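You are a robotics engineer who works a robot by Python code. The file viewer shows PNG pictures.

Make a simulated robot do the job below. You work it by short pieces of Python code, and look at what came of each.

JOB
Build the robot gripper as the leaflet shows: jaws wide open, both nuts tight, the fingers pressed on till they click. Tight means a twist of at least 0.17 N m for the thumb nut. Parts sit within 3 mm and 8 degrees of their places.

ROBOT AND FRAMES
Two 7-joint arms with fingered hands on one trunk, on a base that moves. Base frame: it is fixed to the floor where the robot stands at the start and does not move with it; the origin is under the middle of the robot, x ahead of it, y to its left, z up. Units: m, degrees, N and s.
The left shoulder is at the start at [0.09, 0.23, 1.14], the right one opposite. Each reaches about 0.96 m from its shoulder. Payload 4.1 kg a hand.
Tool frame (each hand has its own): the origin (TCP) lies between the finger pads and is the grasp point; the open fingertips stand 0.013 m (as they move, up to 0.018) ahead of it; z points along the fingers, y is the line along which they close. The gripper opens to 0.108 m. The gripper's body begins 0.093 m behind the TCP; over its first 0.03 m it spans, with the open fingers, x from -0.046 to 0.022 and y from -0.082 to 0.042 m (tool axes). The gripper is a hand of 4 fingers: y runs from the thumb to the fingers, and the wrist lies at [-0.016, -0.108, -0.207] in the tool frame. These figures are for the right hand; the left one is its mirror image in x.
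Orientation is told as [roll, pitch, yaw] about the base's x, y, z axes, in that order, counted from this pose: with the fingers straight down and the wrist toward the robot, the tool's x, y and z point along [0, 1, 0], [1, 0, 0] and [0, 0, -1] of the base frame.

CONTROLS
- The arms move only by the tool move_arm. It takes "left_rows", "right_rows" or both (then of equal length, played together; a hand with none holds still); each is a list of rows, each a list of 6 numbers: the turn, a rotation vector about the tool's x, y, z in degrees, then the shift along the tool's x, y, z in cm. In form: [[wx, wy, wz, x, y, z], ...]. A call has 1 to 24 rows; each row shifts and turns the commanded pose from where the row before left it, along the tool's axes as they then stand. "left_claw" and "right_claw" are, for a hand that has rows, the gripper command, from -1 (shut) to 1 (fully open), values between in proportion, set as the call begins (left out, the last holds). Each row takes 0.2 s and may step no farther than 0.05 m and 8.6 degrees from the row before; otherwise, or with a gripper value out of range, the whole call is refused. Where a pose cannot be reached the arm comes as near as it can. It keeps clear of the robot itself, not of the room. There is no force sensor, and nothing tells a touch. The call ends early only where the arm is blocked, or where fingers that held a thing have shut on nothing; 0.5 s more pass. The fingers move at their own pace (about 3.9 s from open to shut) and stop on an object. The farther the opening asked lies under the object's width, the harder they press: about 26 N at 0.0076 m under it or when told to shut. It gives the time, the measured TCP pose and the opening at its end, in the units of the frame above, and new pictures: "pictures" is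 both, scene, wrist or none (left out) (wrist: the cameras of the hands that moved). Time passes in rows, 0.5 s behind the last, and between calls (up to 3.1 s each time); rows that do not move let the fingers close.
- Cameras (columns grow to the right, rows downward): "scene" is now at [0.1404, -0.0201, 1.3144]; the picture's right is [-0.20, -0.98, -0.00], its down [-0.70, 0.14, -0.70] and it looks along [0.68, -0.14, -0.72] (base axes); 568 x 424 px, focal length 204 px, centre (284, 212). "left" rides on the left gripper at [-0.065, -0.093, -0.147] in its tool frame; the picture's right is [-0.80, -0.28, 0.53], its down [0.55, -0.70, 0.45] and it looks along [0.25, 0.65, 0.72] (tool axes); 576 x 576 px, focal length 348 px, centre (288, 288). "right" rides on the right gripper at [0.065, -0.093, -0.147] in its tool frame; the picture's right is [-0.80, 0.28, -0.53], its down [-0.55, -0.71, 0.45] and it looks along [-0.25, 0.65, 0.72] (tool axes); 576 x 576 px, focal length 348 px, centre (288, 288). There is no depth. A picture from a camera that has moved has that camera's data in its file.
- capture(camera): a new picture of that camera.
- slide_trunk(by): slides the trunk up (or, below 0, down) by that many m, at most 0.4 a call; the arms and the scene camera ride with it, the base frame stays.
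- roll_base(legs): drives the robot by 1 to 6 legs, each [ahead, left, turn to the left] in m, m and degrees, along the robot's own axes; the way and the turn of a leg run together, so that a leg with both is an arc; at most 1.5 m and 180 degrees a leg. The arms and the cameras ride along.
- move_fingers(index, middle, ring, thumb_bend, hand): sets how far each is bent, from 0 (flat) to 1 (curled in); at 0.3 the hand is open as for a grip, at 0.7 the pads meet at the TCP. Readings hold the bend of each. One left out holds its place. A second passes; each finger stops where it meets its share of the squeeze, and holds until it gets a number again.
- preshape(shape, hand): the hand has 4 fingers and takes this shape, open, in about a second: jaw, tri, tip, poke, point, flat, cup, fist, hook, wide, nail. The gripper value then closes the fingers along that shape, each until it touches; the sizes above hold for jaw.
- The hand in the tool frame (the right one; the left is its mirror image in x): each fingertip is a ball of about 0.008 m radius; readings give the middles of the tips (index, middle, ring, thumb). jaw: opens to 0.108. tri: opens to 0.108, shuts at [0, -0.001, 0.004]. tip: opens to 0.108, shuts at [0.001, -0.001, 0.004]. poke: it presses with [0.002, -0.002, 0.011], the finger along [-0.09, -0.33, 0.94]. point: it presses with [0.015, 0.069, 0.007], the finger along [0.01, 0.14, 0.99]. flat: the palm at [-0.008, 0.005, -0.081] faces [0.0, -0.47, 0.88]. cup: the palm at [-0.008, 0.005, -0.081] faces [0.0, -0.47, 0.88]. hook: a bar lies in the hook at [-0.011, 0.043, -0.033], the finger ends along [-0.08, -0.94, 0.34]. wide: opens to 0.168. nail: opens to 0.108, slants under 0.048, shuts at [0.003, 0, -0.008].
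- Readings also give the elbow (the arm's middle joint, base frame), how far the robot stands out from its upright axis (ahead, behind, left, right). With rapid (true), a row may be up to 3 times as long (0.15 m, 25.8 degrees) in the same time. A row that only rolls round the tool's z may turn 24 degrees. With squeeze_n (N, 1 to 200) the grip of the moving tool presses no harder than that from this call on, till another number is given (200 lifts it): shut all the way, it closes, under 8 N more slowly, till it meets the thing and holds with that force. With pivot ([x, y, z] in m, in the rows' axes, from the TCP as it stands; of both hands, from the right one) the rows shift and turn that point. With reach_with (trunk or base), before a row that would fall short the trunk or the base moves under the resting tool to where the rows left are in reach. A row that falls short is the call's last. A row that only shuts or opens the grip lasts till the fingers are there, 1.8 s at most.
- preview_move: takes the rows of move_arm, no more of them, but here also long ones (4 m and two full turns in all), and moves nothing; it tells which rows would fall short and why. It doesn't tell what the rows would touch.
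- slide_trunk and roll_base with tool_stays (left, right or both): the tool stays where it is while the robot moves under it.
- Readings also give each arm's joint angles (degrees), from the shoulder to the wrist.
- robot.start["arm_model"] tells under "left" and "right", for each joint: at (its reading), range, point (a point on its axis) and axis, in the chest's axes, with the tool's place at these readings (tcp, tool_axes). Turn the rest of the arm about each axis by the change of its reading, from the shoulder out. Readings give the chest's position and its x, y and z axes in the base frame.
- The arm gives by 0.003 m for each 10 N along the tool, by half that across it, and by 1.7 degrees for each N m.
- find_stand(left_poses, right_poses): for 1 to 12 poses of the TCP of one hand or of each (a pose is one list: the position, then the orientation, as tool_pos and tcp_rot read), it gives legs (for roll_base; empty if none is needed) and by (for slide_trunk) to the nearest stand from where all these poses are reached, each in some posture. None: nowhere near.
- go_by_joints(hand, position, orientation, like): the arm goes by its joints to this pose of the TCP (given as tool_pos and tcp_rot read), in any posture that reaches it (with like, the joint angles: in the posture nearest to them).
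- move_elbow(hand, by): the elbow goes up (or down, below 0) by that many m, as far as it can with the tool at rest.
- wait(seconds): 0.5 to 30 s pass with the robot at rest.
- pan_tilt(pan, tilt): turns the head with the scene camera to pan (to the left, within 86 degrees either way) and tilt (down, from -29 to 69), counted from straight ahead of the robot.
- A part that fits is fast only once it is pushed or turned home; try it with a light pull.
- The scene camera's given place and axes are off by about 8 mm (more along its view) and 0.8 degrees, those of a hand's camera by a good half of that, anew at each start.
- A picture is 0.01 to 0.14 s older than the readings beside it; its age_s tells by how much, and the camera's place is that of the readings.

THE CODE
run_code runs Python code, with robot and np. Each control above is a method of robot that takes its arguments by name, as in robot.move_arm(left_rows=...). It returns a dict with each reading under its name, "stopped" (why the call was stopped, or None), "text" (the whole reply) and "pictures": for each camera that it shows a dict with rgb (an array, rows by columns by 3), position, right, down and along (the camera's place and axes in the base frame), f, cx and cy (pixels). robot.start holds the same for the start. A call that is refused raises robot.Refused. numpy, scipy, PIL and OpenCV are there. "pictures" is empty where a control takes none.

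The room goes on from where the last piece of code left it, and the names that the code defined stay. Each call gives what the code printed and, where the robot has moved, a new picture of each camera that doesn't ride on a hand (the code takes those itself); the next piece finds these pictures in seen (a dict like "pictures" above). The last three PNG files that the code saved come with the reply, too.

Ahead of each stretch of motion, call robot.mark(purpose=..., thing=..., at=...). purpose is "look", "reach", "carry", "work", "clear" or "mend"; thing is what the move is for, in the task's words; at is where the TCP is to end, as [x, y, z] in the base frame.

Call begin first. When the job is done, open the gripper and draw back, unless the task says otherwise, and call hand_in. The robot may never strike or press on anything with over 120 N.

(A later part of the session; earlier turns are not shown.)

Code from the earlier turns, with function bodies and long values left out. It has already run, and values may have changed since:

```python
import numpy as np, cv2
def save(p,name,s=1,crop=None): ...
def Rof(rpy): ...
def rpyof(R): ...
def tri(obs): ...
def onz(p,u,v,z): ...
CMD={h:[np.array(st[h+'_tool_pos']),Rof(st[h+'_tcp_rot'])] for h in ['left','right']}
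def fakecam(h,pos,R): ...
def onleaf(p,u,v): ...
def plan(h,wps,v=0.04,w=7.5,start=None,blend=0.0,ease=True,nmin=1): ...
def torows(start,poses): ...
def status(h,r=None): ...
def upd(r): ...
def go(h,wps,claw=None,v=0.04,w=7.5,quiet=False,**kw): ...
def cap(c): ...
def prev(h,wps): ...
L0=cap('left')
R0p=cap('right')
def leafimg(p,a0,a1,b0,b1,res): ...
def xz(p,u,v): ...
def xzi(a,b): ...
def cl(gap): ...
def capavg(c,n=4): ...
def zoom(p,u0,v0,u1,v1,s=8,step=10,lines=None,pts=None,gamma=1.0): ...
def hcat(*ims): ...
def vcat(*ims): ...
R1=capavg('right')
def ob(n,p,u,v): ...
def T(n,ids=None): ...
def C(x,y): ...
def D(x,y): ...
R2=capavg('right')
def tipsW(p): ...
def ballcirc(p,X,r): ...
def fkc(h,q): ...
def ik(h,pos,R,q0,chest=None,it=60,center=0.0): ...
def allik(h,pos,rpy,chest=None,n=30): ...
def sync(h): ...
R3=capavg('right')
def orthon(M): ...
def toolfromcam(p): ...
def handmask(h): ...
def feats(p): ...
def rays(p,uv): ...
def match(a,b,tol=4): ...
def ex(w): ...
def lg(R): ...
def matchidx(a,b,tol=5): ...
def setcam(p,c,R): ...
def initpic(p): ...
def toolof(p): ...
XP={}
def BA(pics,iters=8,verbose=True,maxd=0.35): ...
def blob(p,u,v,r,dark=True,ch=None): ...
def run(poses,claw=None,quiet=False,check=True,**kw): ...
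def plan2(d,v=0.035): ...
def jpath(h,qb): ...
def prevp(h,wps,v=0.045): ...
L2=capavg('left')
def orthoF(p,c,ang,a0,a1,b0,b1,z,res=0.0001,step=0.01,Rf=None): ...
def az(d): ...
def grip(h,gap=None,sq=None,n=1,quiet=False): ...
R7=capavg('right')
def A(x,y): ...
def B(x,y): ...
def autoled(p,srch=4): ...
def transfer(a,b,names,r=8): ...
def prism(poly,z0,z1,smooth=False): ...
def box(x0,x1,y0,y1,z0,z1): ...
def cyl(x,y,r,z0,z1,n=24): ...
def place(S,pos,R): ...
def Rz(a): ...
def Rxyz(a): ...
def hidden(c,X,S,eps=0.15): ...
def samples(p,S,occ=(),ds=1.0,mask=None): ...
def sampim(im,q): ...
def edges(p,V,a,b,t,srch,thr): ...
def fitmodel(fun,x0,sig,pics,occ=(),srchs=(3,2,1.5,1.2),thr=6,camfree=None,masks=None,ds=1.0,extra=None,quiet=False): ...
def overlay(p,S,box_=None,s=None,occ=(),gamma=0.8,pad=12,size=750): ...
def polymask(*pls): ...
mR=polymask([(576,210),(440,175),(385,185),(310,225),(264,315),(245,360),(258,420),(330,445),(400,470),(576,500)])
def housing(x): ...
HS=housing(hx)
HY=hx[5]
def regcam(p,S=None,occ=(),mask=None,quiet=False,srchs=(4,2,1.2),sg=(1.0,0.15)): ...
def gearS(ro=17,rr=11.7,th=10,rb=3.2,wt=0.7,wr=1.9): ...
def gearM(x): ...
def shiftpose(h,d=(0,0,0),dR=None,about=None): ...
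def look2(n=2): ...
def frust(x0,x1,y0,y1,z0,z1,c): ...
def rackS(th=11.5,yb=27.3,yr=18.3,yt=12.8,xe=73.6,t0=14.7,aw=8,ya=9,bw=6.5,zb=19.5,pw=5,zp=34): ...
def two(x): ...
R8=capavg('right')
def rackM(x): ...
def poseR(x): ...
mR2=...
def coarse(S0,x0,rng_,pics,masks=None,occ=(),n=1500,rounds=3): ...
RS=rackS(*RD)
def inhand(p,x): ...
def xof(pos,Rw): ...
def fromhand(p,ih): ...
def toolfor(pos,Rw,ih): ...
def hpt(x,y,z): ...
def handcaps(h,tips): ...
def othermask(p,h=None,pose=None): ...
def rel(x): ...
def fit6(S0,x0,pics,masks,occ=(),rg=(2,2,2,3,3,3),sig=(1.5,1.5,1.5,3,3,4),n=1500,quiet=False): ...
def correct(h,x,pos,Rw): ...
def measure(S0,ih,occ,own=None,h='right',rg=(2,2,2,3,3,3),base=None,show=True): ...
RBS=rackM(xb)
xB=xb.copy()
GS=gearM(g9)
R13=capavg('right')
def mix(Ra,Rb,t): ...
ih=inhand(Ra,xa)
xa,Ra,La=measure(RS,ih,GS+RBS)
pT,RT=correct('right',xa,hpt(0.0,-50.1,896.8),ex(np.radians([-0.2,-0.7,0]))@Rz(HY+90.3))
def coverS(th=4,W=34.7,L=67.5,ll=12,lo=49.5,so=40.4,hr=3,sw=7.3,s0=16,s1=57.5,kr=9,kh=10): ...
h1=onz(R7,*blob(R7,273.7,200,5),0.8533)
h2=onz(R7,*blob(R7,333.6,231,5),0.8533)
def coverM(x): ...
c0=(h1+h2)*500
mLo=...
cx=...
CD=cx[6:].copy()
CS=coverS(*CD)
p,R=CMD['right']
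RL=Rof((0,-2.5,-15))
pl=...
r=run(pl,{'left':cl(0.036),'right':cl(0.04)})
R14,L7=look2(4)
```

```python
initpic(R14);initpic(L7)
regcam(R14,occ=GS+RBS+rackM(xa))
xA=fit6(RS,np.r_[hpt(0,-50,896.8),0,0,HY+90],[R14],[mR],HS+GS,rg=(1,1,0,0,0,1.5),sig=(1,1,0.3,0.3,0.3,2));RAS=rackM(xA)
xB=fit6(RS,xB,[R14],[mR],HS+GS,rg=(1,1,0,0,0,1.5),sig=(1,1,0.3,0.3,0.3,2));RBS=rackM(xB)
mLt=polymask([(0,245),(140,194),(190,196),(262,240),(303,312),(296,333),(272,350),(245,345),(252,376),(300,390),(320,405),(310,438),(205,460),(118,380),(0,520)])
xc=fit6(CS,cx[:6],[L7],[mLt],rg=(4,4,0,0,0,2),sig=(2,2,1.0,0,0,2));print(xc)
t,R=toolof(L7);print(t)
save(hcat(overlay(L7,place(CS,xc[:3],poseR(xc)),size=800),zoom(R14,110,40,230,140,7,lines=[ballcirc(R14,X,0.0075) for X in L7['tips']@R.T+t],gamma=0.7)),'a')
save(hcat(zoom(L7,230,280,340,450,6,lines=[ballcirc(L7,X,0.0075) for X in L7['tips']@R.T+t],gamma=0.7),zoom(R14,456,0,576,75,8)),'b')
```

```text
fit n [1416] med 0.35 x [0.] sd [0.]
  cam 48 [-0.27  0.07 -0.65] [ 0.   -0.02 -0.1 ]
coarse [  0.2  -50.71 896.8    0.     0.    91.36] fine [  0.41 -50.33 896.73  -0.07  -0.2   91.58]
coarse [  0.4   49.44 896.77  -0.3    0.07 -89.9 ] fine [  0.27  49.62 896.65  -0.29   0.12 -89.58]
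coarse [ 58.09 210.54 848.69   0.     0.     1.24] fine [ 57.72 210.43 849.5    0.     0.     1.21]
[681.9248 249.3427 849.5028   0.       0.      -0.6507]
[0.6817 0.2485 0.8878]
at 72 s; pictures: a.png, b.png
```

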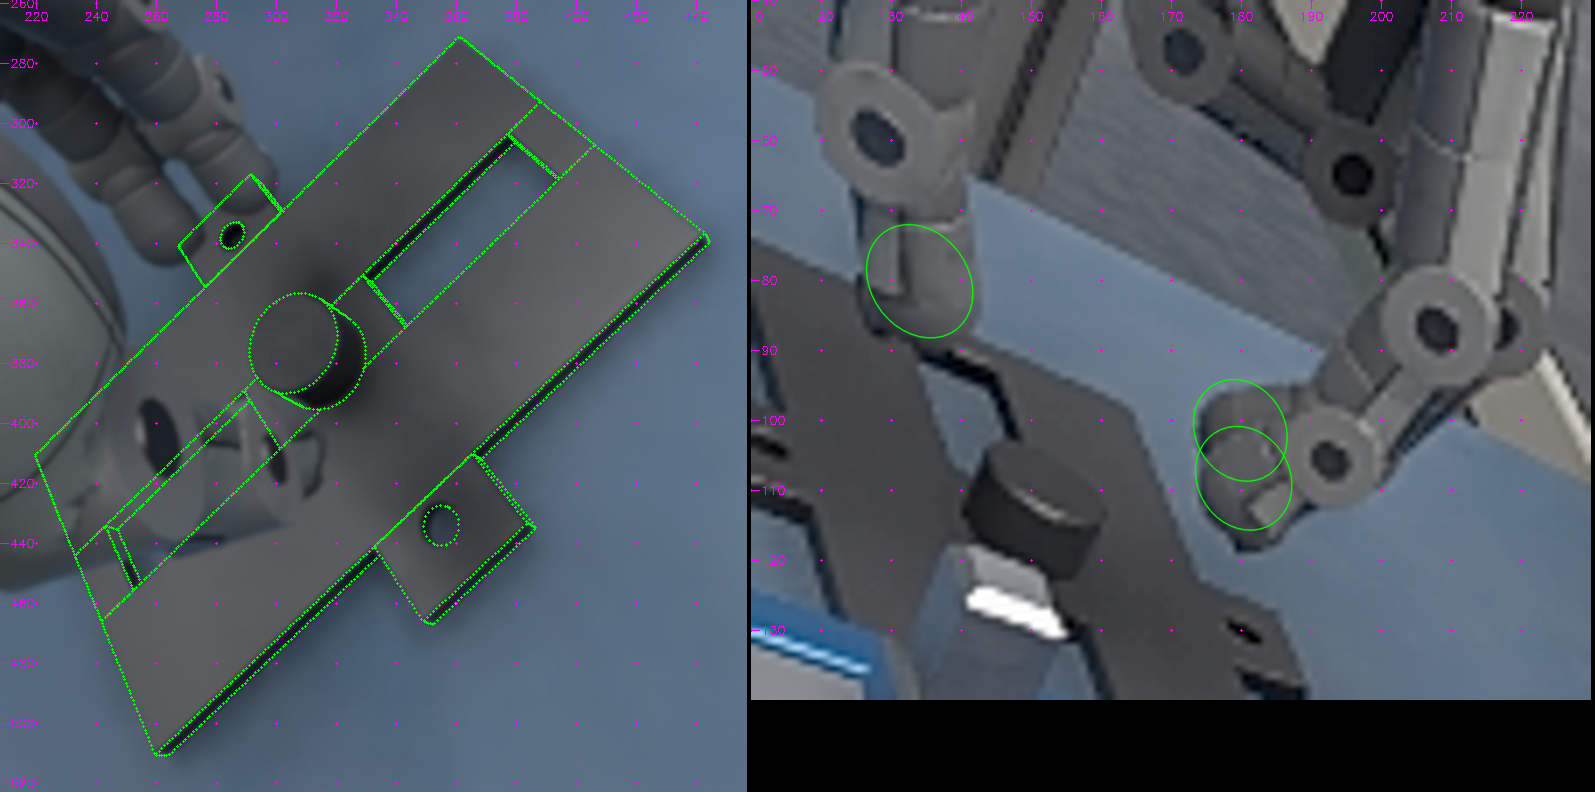

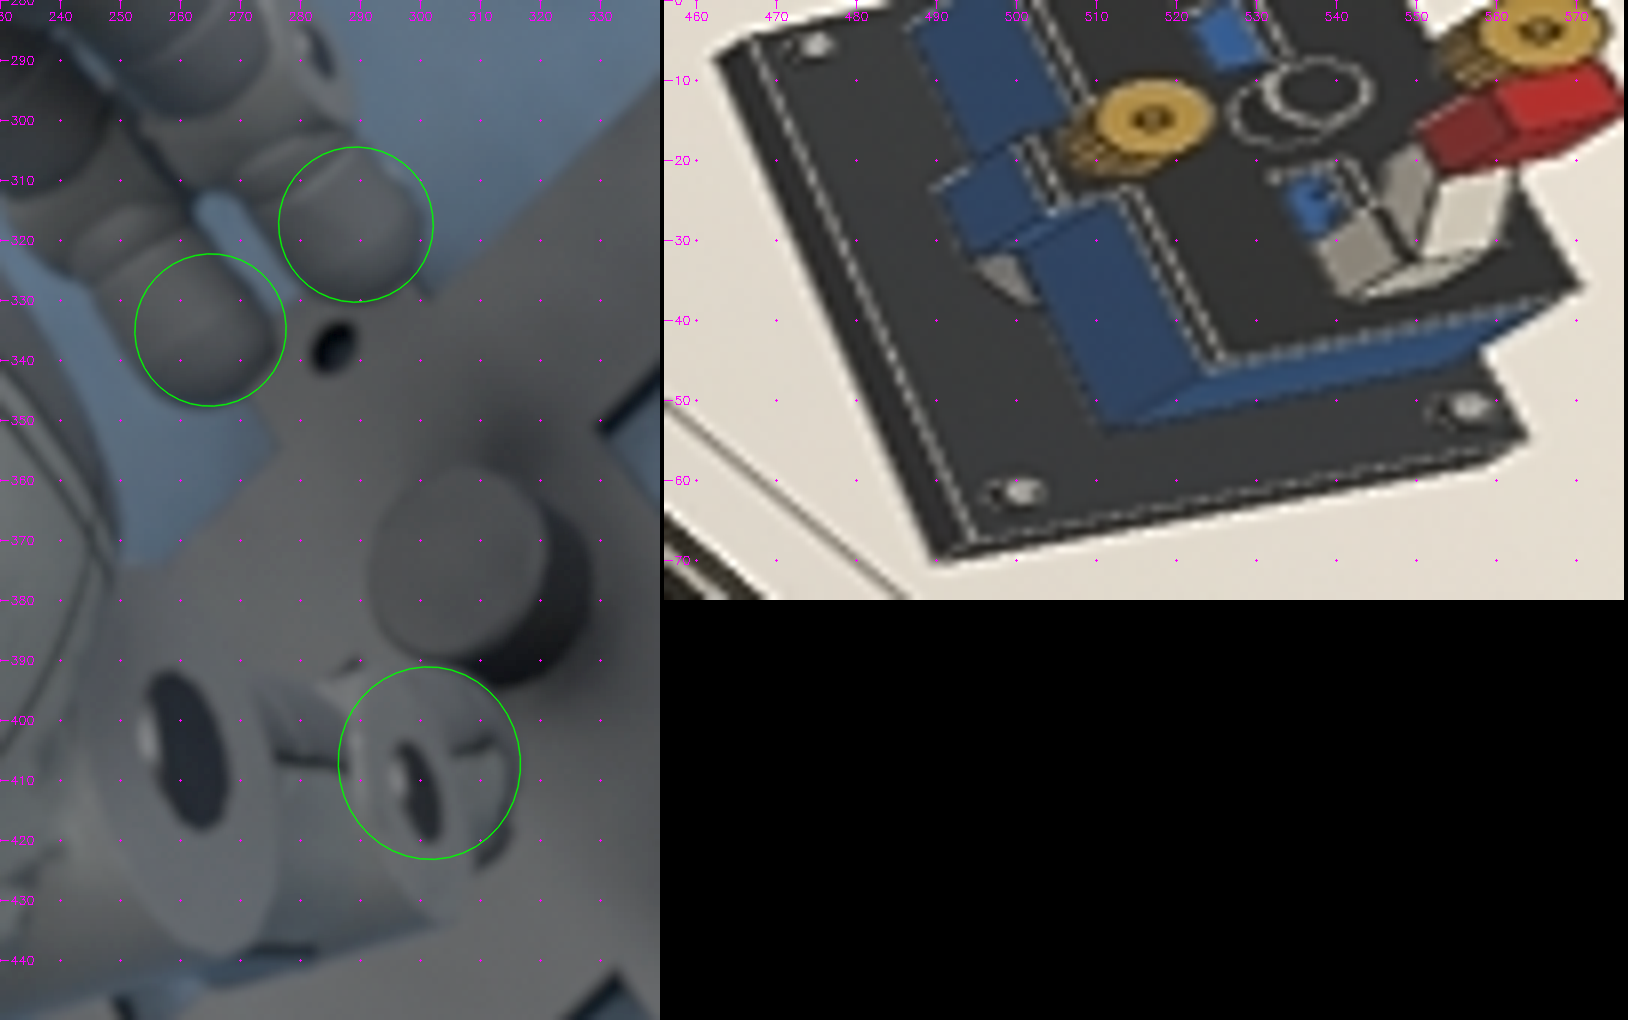

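```python
p1,Rn=shiftpose('left',(0.2,0.8,-21.3))
r=go('left',[(p1,Rn,0.009)]);print(r['left_fingertips'])
r=grip('left',sq=12)
mLc=polymask([(0,245),(140,194),(190,196),(262,240),(298,290),(310,325),(303,345),(285,358),(275,362),(300,370),(315,385),(305,418),(262,425),(200,445),(118,380),(0,520)])
La=capavg('left',2);initpic(La);xc1=fit6(CS,xc,[La],[mLc],rg=(2,2,1,2,2,5));print(xc1)
robot.mark(purpose='carry',thing='cover',at=[0.6174,0.041,0.926])
p1,Rn=shiftpose('left',(0,0,16))
r=go('left',[(p1,Rn,0.008)]);print(r['left_fingertips'])
Lb=capavg('left',2);x0=fromhand(Lb,inhand(La,xc1));print(x0);xc2=fit6(CS,x0,[Lb],[mLc],rg=(2,2,2,5,5,6),n=2500);print(xc2)
save(hcat(overlay(La,place(CS,xc1[:3],poseR(xc1)),size=800),overlay(Lb,place(CS,xc2[:3],poseR(xc2)),size=800)),'a')
```

```text
left t 73.6 pos [0.6811, 0.2501, 0.869] rot [-0.1, -2.7, -15.2] err mm [-1.6 -0.3  2.3] cmdrot [  0.   -2.5 -15. ] gap 0.0362 q [63.0, 61.8, -78.2, 88.3, -122.3, 36.3, -138.4] stop None
[[-0.0093, 0.0247, 0.0036], [0.0094, 0.0244, 0.0043], [0.0272, -0.0081, -0.0599], [0.0015, -0.0262, 0.0033]]
left t 75.7 pos [0.681, 0.2498, 0.8689] rot [-0.2, -2.7, -15.2] err mm [-1.7 -0.6  2.2] cmdrot [  0.   -2.5 -15. ] gap 0.0111 q [63.1, 61.8, -78.3, 88.3, -122.1, 36.4, -138.6] stop None
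[[-0.0094, 0.0115, 0.0031], [0.0093, 0.0124, 0.0045], [0.0267, -0.0069, -0.0655], [-0.0004, -0.016, 0.003]] [0.67, 0.67, 0.98, 0.65]
coarse [ 57.58 210.94 849.8    0.07   0.31   1.3 ] fine [ 57.6  210.95 849.84   0.36   0.1    1.48]
[681.8212 249.86   849.8403   0.3629   0.0999  -0.386 ]
left t 76.6 pos [0.6813, 0.2498, 0.883] rot [-0.1, -2.7, -15.2] err mm [-1.4 -0.6  0.3] cmdrot [  0.   -2.5 -15. ] gap 0.0117 q [64.0, 62.9, -77.9, 89.6, -121.3, 37.3, -138.7] stop None
[[-0.0094, 0.0115, 0.0031], [0.0093, 0.0124, 0.0045], [0.0271, -0.0048, -0.0705], [-0.0008, -0.0146, 0.0019]]
[681.9096 250.3051 863.7826   0.4536   0.0003  -0.3517]
coarse [ 57.8  211.37 863.98   0.13   0.14   1.94] fine [ 57.66 211.32 864.03   0.23   0.3    2.04]
[681.8906 250.2334 864.0324   0.2265   0.298    0.1741]
at 77 s; pictures: scene, a.png
```

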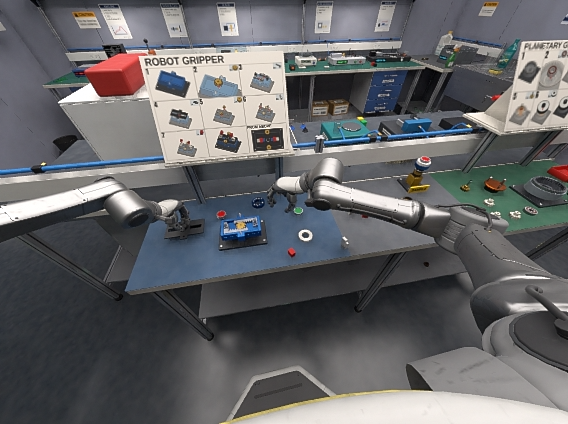

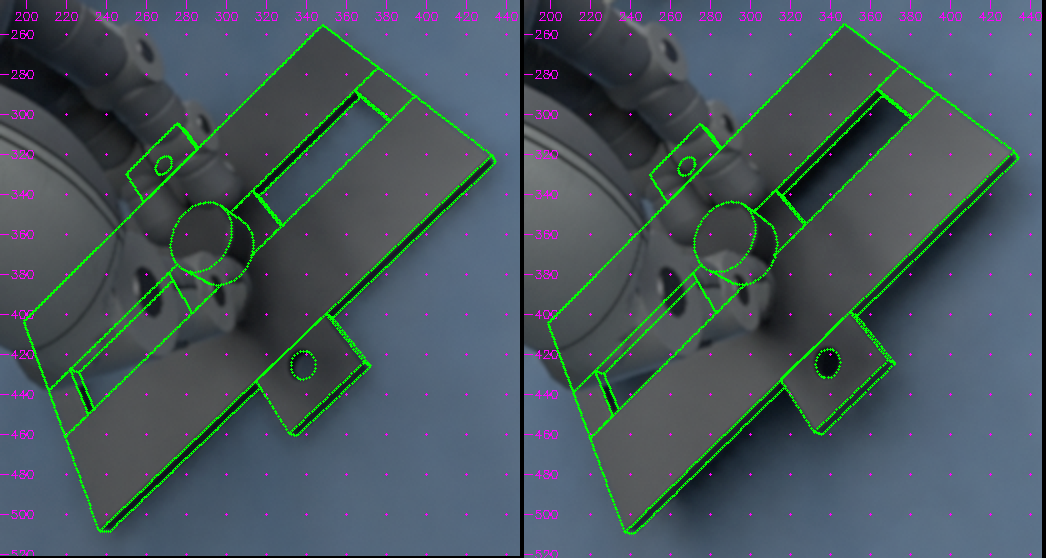

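```python
ih=inhand(Lb,xc2);print(ih[0])
pT,RT=toolfor(hpt(0,0,934),Rz(HY),ih);print(pT,rpyof(RT))
p,R=CMD['left']
r=go('left',[(p+[-0.02,-0.01,0.05],R),((0.635,0.19,0.966),RT),(pT+[0,0.015,0.014],RT),(pT,RT,0.012)],v=0.026);print(r['left_fingertips'])
INN=GS+RAS+RBS
xc,La,Ra=measure(CS,ih,INN,own=mLc,h='left',rg=(2,2,2,4,4,5))
save(hcat(zoom(La,190,240,450,520,3),zoom(Ra,20,40,260,320,3.5)),'b')
```

```text
[ 0.8571 -0.5022 18.8468]
[0.6167 0.0403 0.9528] [ -0.2102  -3.0654 -17.2185]
left t 80.4 pos [0.6149, 0.0414, 0.9538] rot [-0.2, -3.3, -17.1] err mm [-1.8  1.1  1. ] cmdrot [ -0.2  -3.1 -17.2] gap 0.0105 q [74.9, 46.1, -74.9, 105.5, -133.2, 64.5, -112.6] stop None
[[-0.0104, 0.0123, 0.0035], [0.0097, 0.0121, 0.0037], [0.0271, -0.0048, -0.0705], [-0.0008, -0.0146, 0.0019]]
expected [ -1.18   0.91 935.04   0.02  -0.2    0.09]
rigid    [ -1.3    1.17 934.07  -0.02  -0.23   0.22]
coarse [ -0.37   1.07 932.79   1.31   0.11  -2.19] fine [ -0.21   1.24 932.64   1.29  -0.11  -2.26]
coarse [ -0.34   1.13 932.74   1.35   0.22  -2.14] fine [ -0.19   1.29 932.62   1.3   -0.12  -2.25]
at 80 s; pictures: scene, a.png, b.png
```

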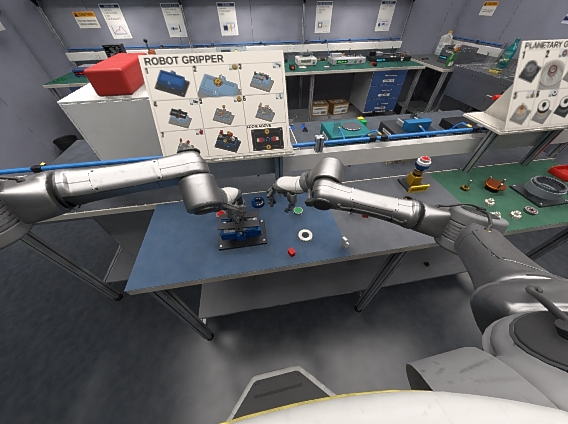

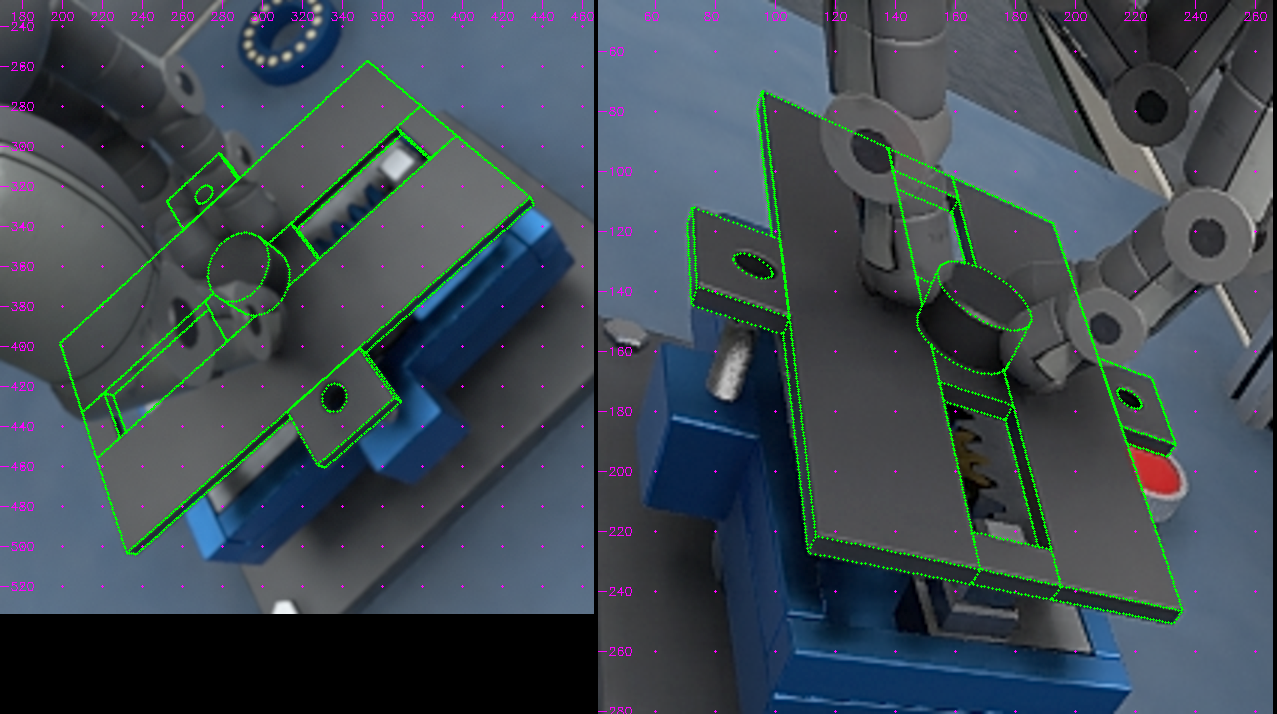

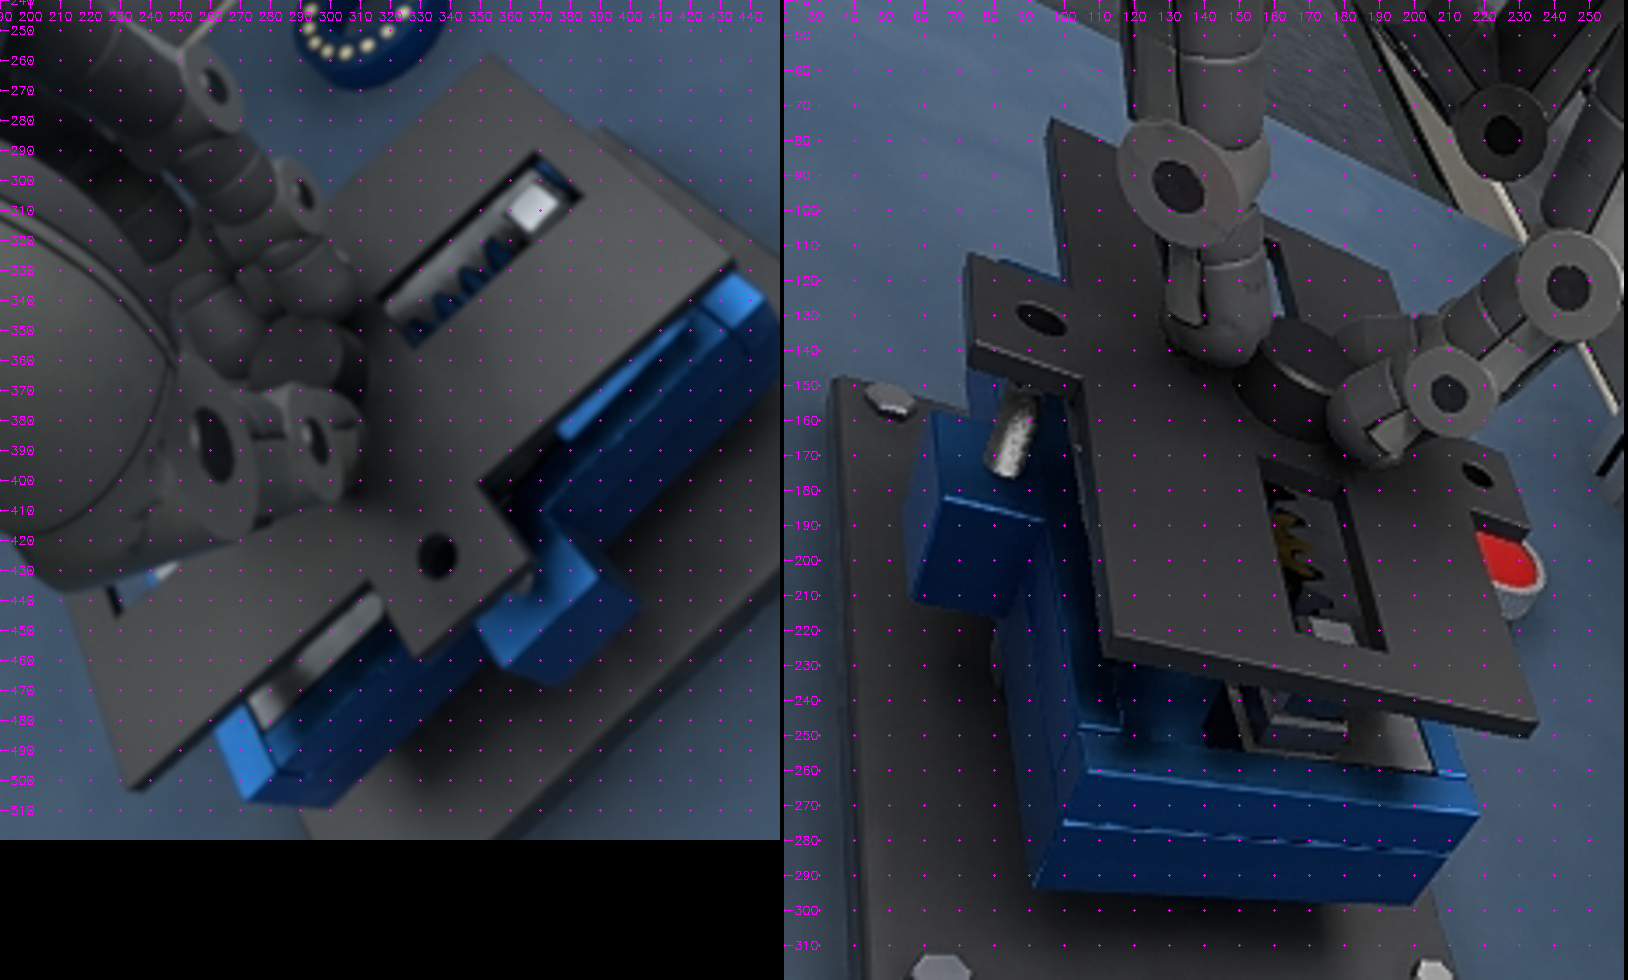

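```python
ih=inhand(La,xc)
pT,RT=correct('left',xc,hpt(0,-0.1,930),Rz(HY+0.2))
r=go('left',[(pT,RT,0.004),(pT-[0,0,0.0075],RT,0.003)],w=6);print(r['left_fingertips'])
xc,La,Ra=measure(CS,ih,INN,own=mLc,h='left',rg=(2,2,3,4,4,3))
save(hcat(zoom(La,190,240,450,520,3),zoom(Ra,20,40,260,320,3.5)),'b')
```

```text
left t 81.9 pos [0.6163, 0.0406, 0.9424] rot [-1.3, -3.2, -14.8] err mm [-0.6  1.3 -0.4] cmdrot [ -1.5  -3.3 -14.7] gap 0.0105 q [73.7, 45.4, -74.8, 105.1, -134.7, 65.0, -109.9] stop None
[[-0.0104, 0.0123, 0.0035], [0.0097, 0.0121, 0.0037], [0.0271, -0.0048, -0.0705], [-0.0008, -0.0146, 0.0019]]
expected [  0.86  -0.55 922.26   0.24   0.27  -0.12]
rigid    [ -0.03  -0.84 922.08   0.26   0.28  -0.04]
coarse [ -0.37  -0.6  922.12   0.61   0.23   0.12] fine [ -0.47  -0.51 922.28   0.67   0.14  -0.01]
coarse [ -0.44  -0.68 922.23   0.64   0.3    0.07] fine [ -0.48  -0.56 922.3    0.65   0.15  -0.02]
at 82 s; pictures: scene, a.png, b.png
```

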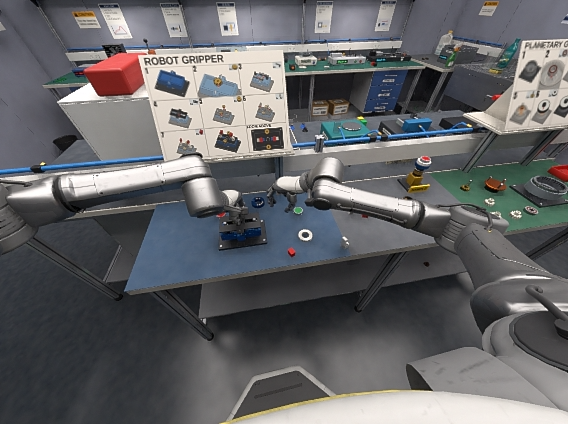

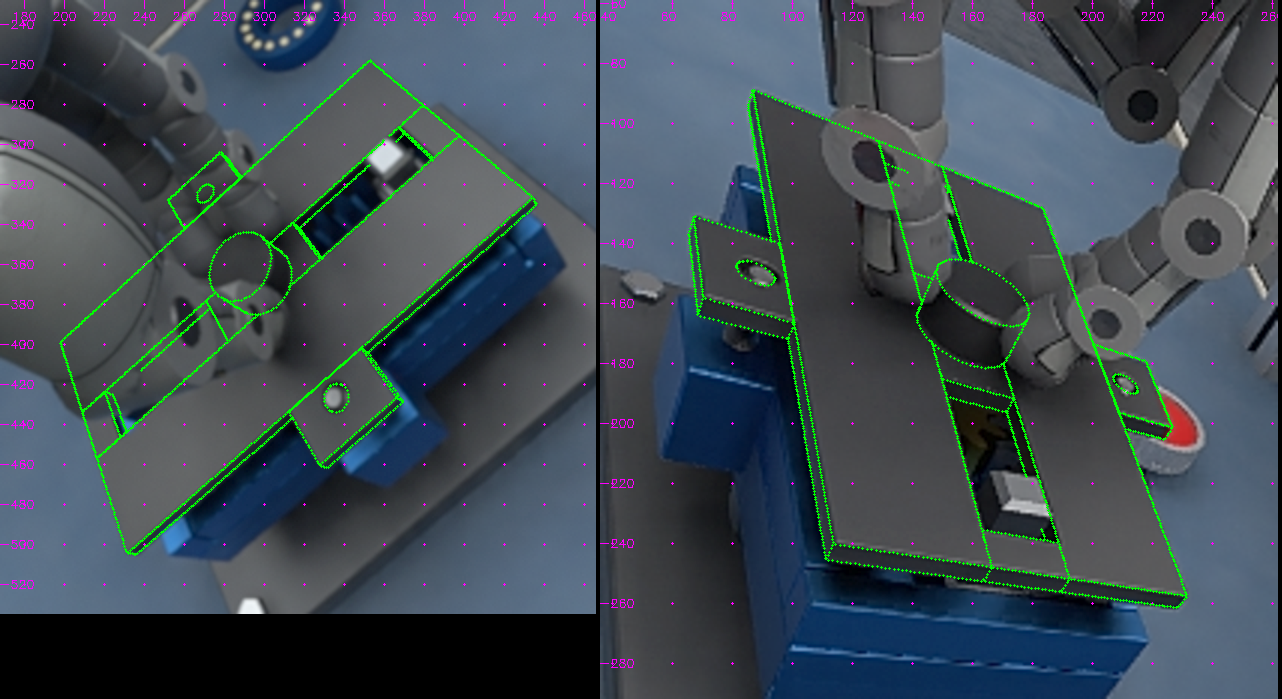

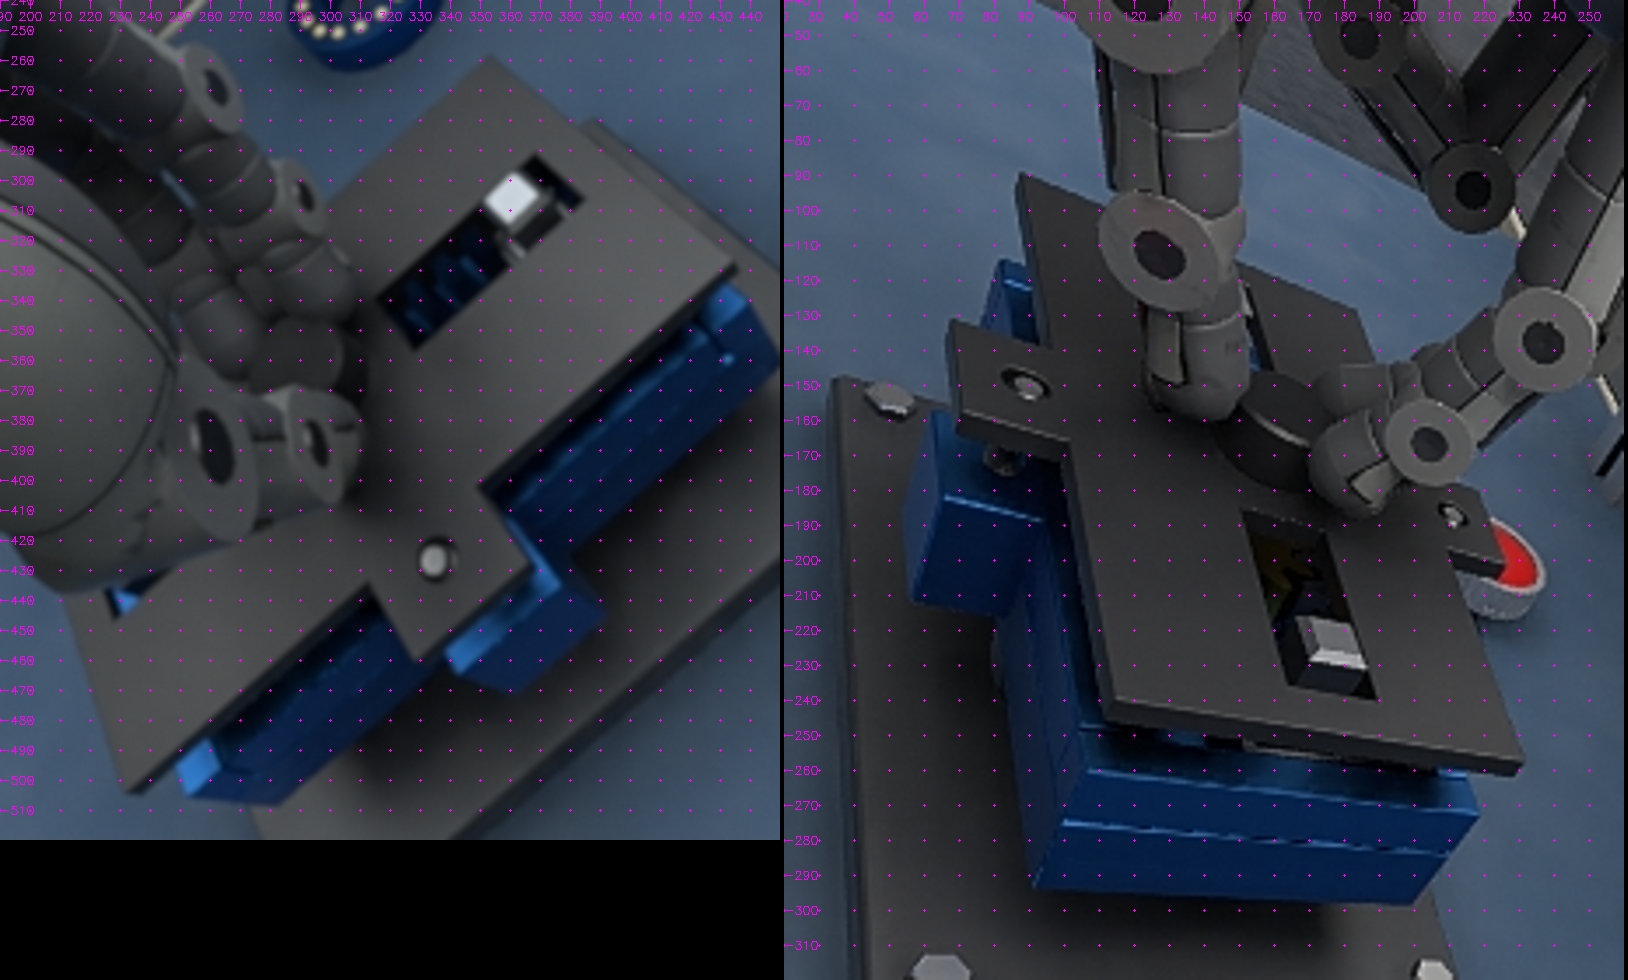

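```python
ih=inhand(La,xc)
pT,RT=correct('left',xc,hpt(0.1,0,919),Rz(HY))
r=go('left',[(pT,RT,0.003),(pT-[0,0,0.0112],RT,0.003)],w=6);print(r['left_fingertips'])
xc,La,Ra=measure(CS,ih,INN,own=mLc,h='left',rg=(2,2,3,4,4,3))
save(hcat(zoom(La,190,240,450,520,3),zoom(Ra,20,40,260,320,3.5)),'b')
```

```text
left t 83.6 pos [0.6162, 0.0406, 0.9287] rot [-2.3, -3.5, -14.7] err mm [-1.2  0.5  0.5] cmdrot [ -2.1  -3.6 -14.6] gap 0.0112 q [72.2, 45.2, -75.0, 104.6, -136.3, 63.2, -109.3] stop None
[[-0.0095, 0.0118, 0.0041], [0.0097, 0.0121, 0.0037], [0.0271, -0.0048, -0.0705], [0.0007, -0.0162, 0.0032]]
expected [  0.28  -0.58 908.8   -0.42   0.18  -0.08]
rigid    [  0.14  -0.55 909.72  -0.32   0.22  -0.13]
coarse [  0.34   0.28 909.22   0.04   0.2    0.8 ] fine [  0.28   0.01 909.53   0.07   0.09   0.8 ]
coarse [  0.29   0.21 909.29   0.11   0.16   0.81] fine [  0.26   0.01 909.56   0.09   0.09   0.82]
at 84 s; pictures: scene, a.png, b.png
```

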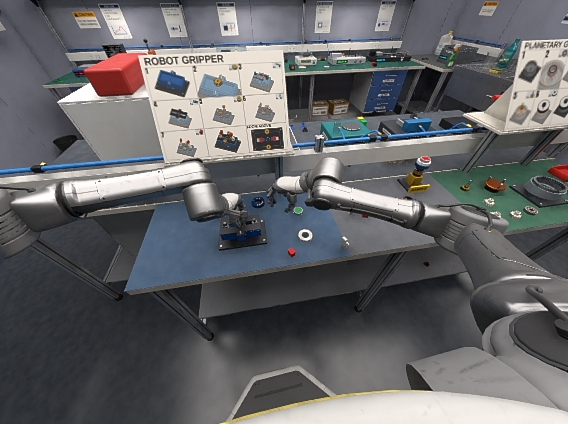

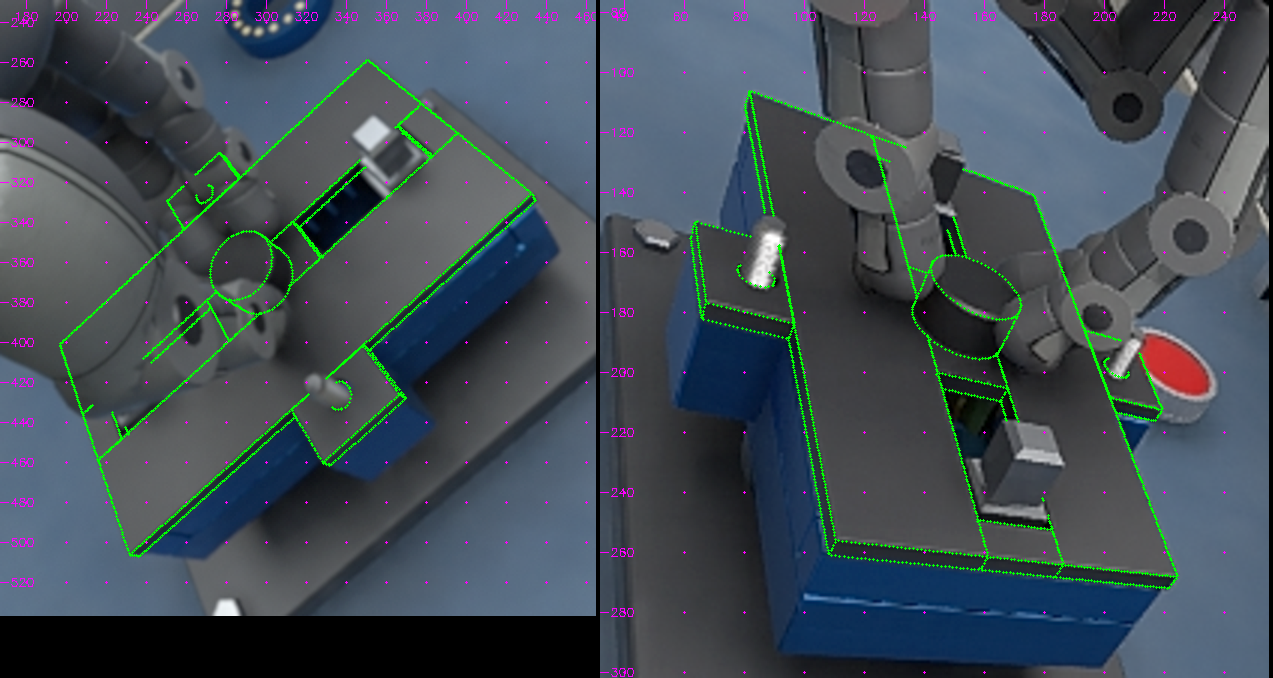

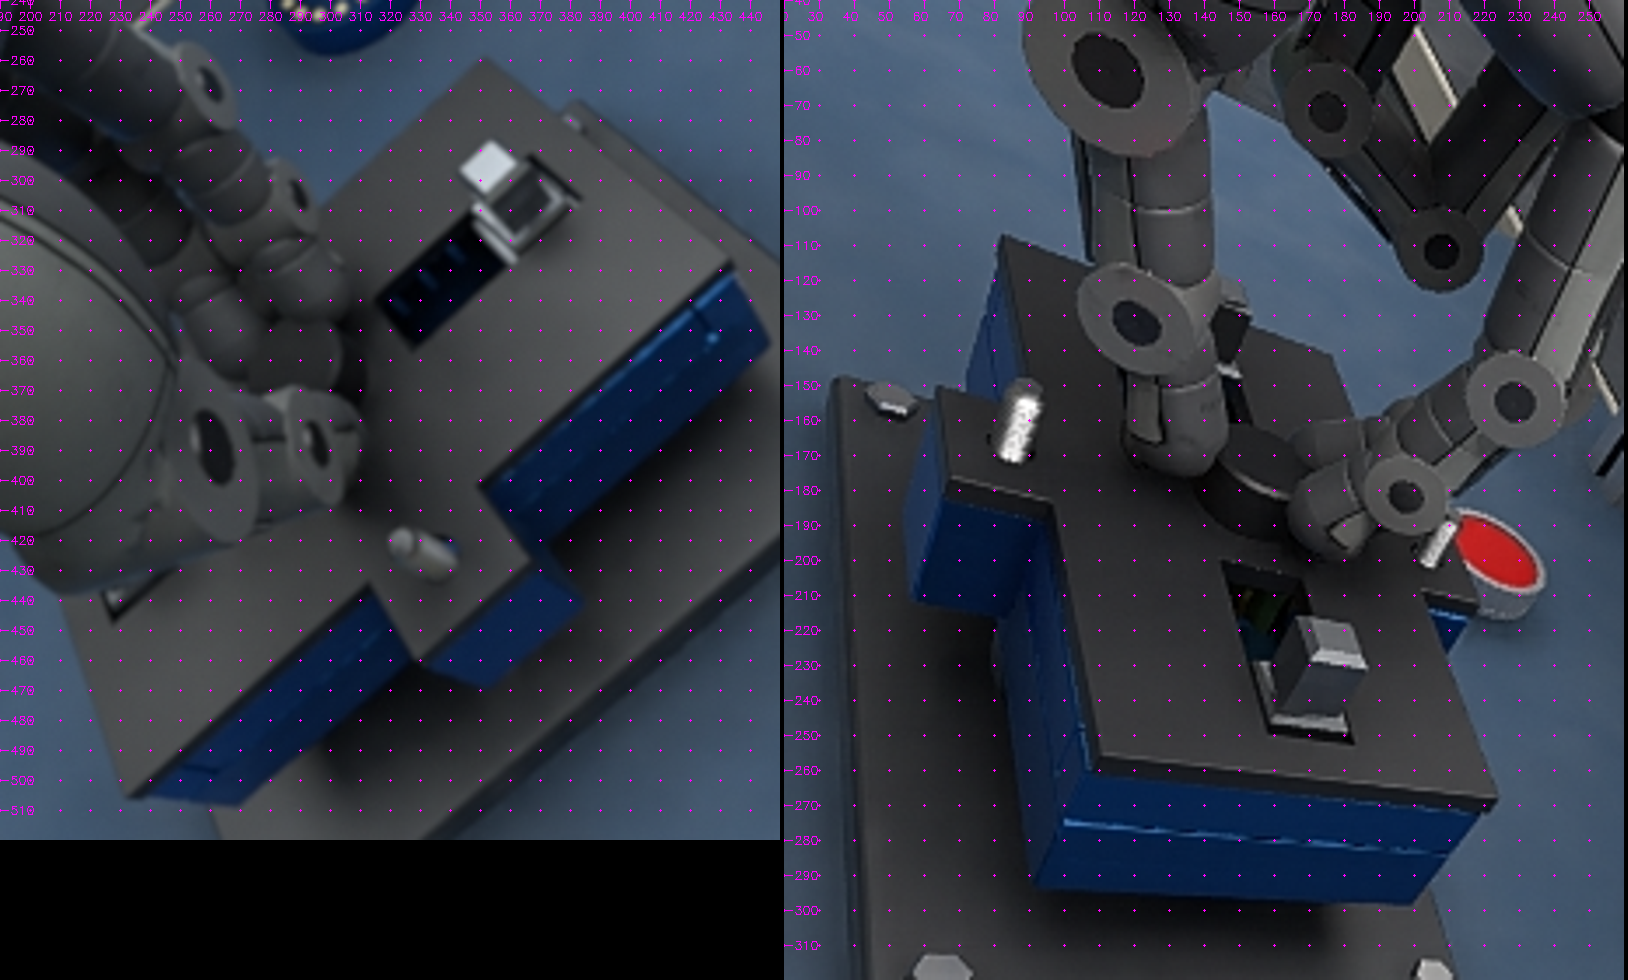

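```python
p1,Rn=shiftpose('left',(-0.2,0,-1.3),Rz(-0.5))
r=go('left',[(p1,Rn,0.003)])
robot.mark(purpose='clear',thing='cover',at=[0.575,0.22,0.93])
grip('left',0.026)
Ra=capavg('right');initpic(Ra);mo=othermask(Ra);regcam(Ra,occ=place(CS,xc[:3],poseR(xc)),mask=mo)
xc=fit6(CS,xc,[Ra],[mo],HS+INN,rg=(1,1,1.5,1,1,1),sig=(0.4,0.4,1.5,1,1,1))
save(zoom(Ra,40,100,240,310,6,gamma=0.7),'b')
def nutS(r=12,z1=20,z0=8,hr=6.5,br=2.6): return [cyl(0,0,r,z0,z1),cyl(0,0,hr,0,z0,16),cyl(0,0,br,z1-0.01,z1,12)]
nB=tri([(R13,606/2.2,473/2.2),(R8,1084/2.2,1229/2.2),(R0p,210.5,224.8)]);print(nB,XP['nutA'])
def nuts(x): return place(nutS(*x[5:]),np.r_[x[:2],x[4]],np.eye(3))+place(nutS(*x[5:]),np.r_[x[2:4],x[4]],np.eye(3))
nx=fitmodel(nuts,[*(XP['nutA'][:2]*1000),*(nB[0][:2]*1000),849.2,12,18.5,8,6.5,2.6],[2,2,2,2,0.5,1,2,3,2,0.5],[R13,R8,R1,R2,R3],masks=[mR2]*5,srchs=(3,2,1.5,1),camfree=[(0.5,0.05),(0.5,0.05),None,None,None])
S=nuts(nx);save(hcat(overlay(R13,S,size=800),overlay(R8,S[:3],size=600)),'a')
```

```text
left t 84.3 pos [0.6158, 0.0406, 0.9284] rot [-2.2, -3.6, -15.1] err mm [-1.4  0.5  1.5] cmdrot [ -2.1  -3.6 -15.1] gap 0.0127 q [72.2, 45.3, -75.1, 104.7, -136.2, 62.8, -109.7] stop None
left t 85.8 pos [0.6172, 0.039, 0.9312] rot [-2.3, -3.6, -15.2] err mm [-0.  -1.1  4.3] cmdrot [ -2.1  -3.6 -15.1] gap 0.0273 q [72.2, 45.3, -75.1, 104.5, -136.0, 62.8, -109.8] stop None
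[[-0.0094, 0.0219, 0.0051], [0.0104, 0.0214, 0.0042], [0.0267, -0.0091, -0.0612], [0.0011, -0.0219, 0.0027]] [0.6, 0.6, 0.96, 0.59]
fit n [780] med 0.3 x [0.] sd [0.]
  cam 58 [ 0.15 -0.71 -0.4 ] [-0.03 -0.04 -0.06]
coarse [ -0.44  -0.53 909.92  -0.14  -0.08   0.74] fine [ -0.51  -0.72 910.11  -0.13   0.14   0.71]
(array([ 0.7541, -0.4324,  0.8679]), array([0.0001, 0.0005, 0.0005])) [ 0.6961 -0.3785  0.8676]
fit n [315, 194, 137, 120, 208] med 0.13 x [ 696.04 -378.5   753.98 -432.34  848.97   12.32   18.84    7.88    7.18    3.12] sd [0.16 0.1  0.27 0.18 0.32 0.06 0.29 0.31 0.25 0.09]
  cam 36 [0.01 0.21 0.04] [0.01 0.   0.  ]
  cam 21 [-0.18  0.1  -0.38] [ 0.01 -0.02  0.01]
at 86 s; pictures: scene, b.png, a.png
```

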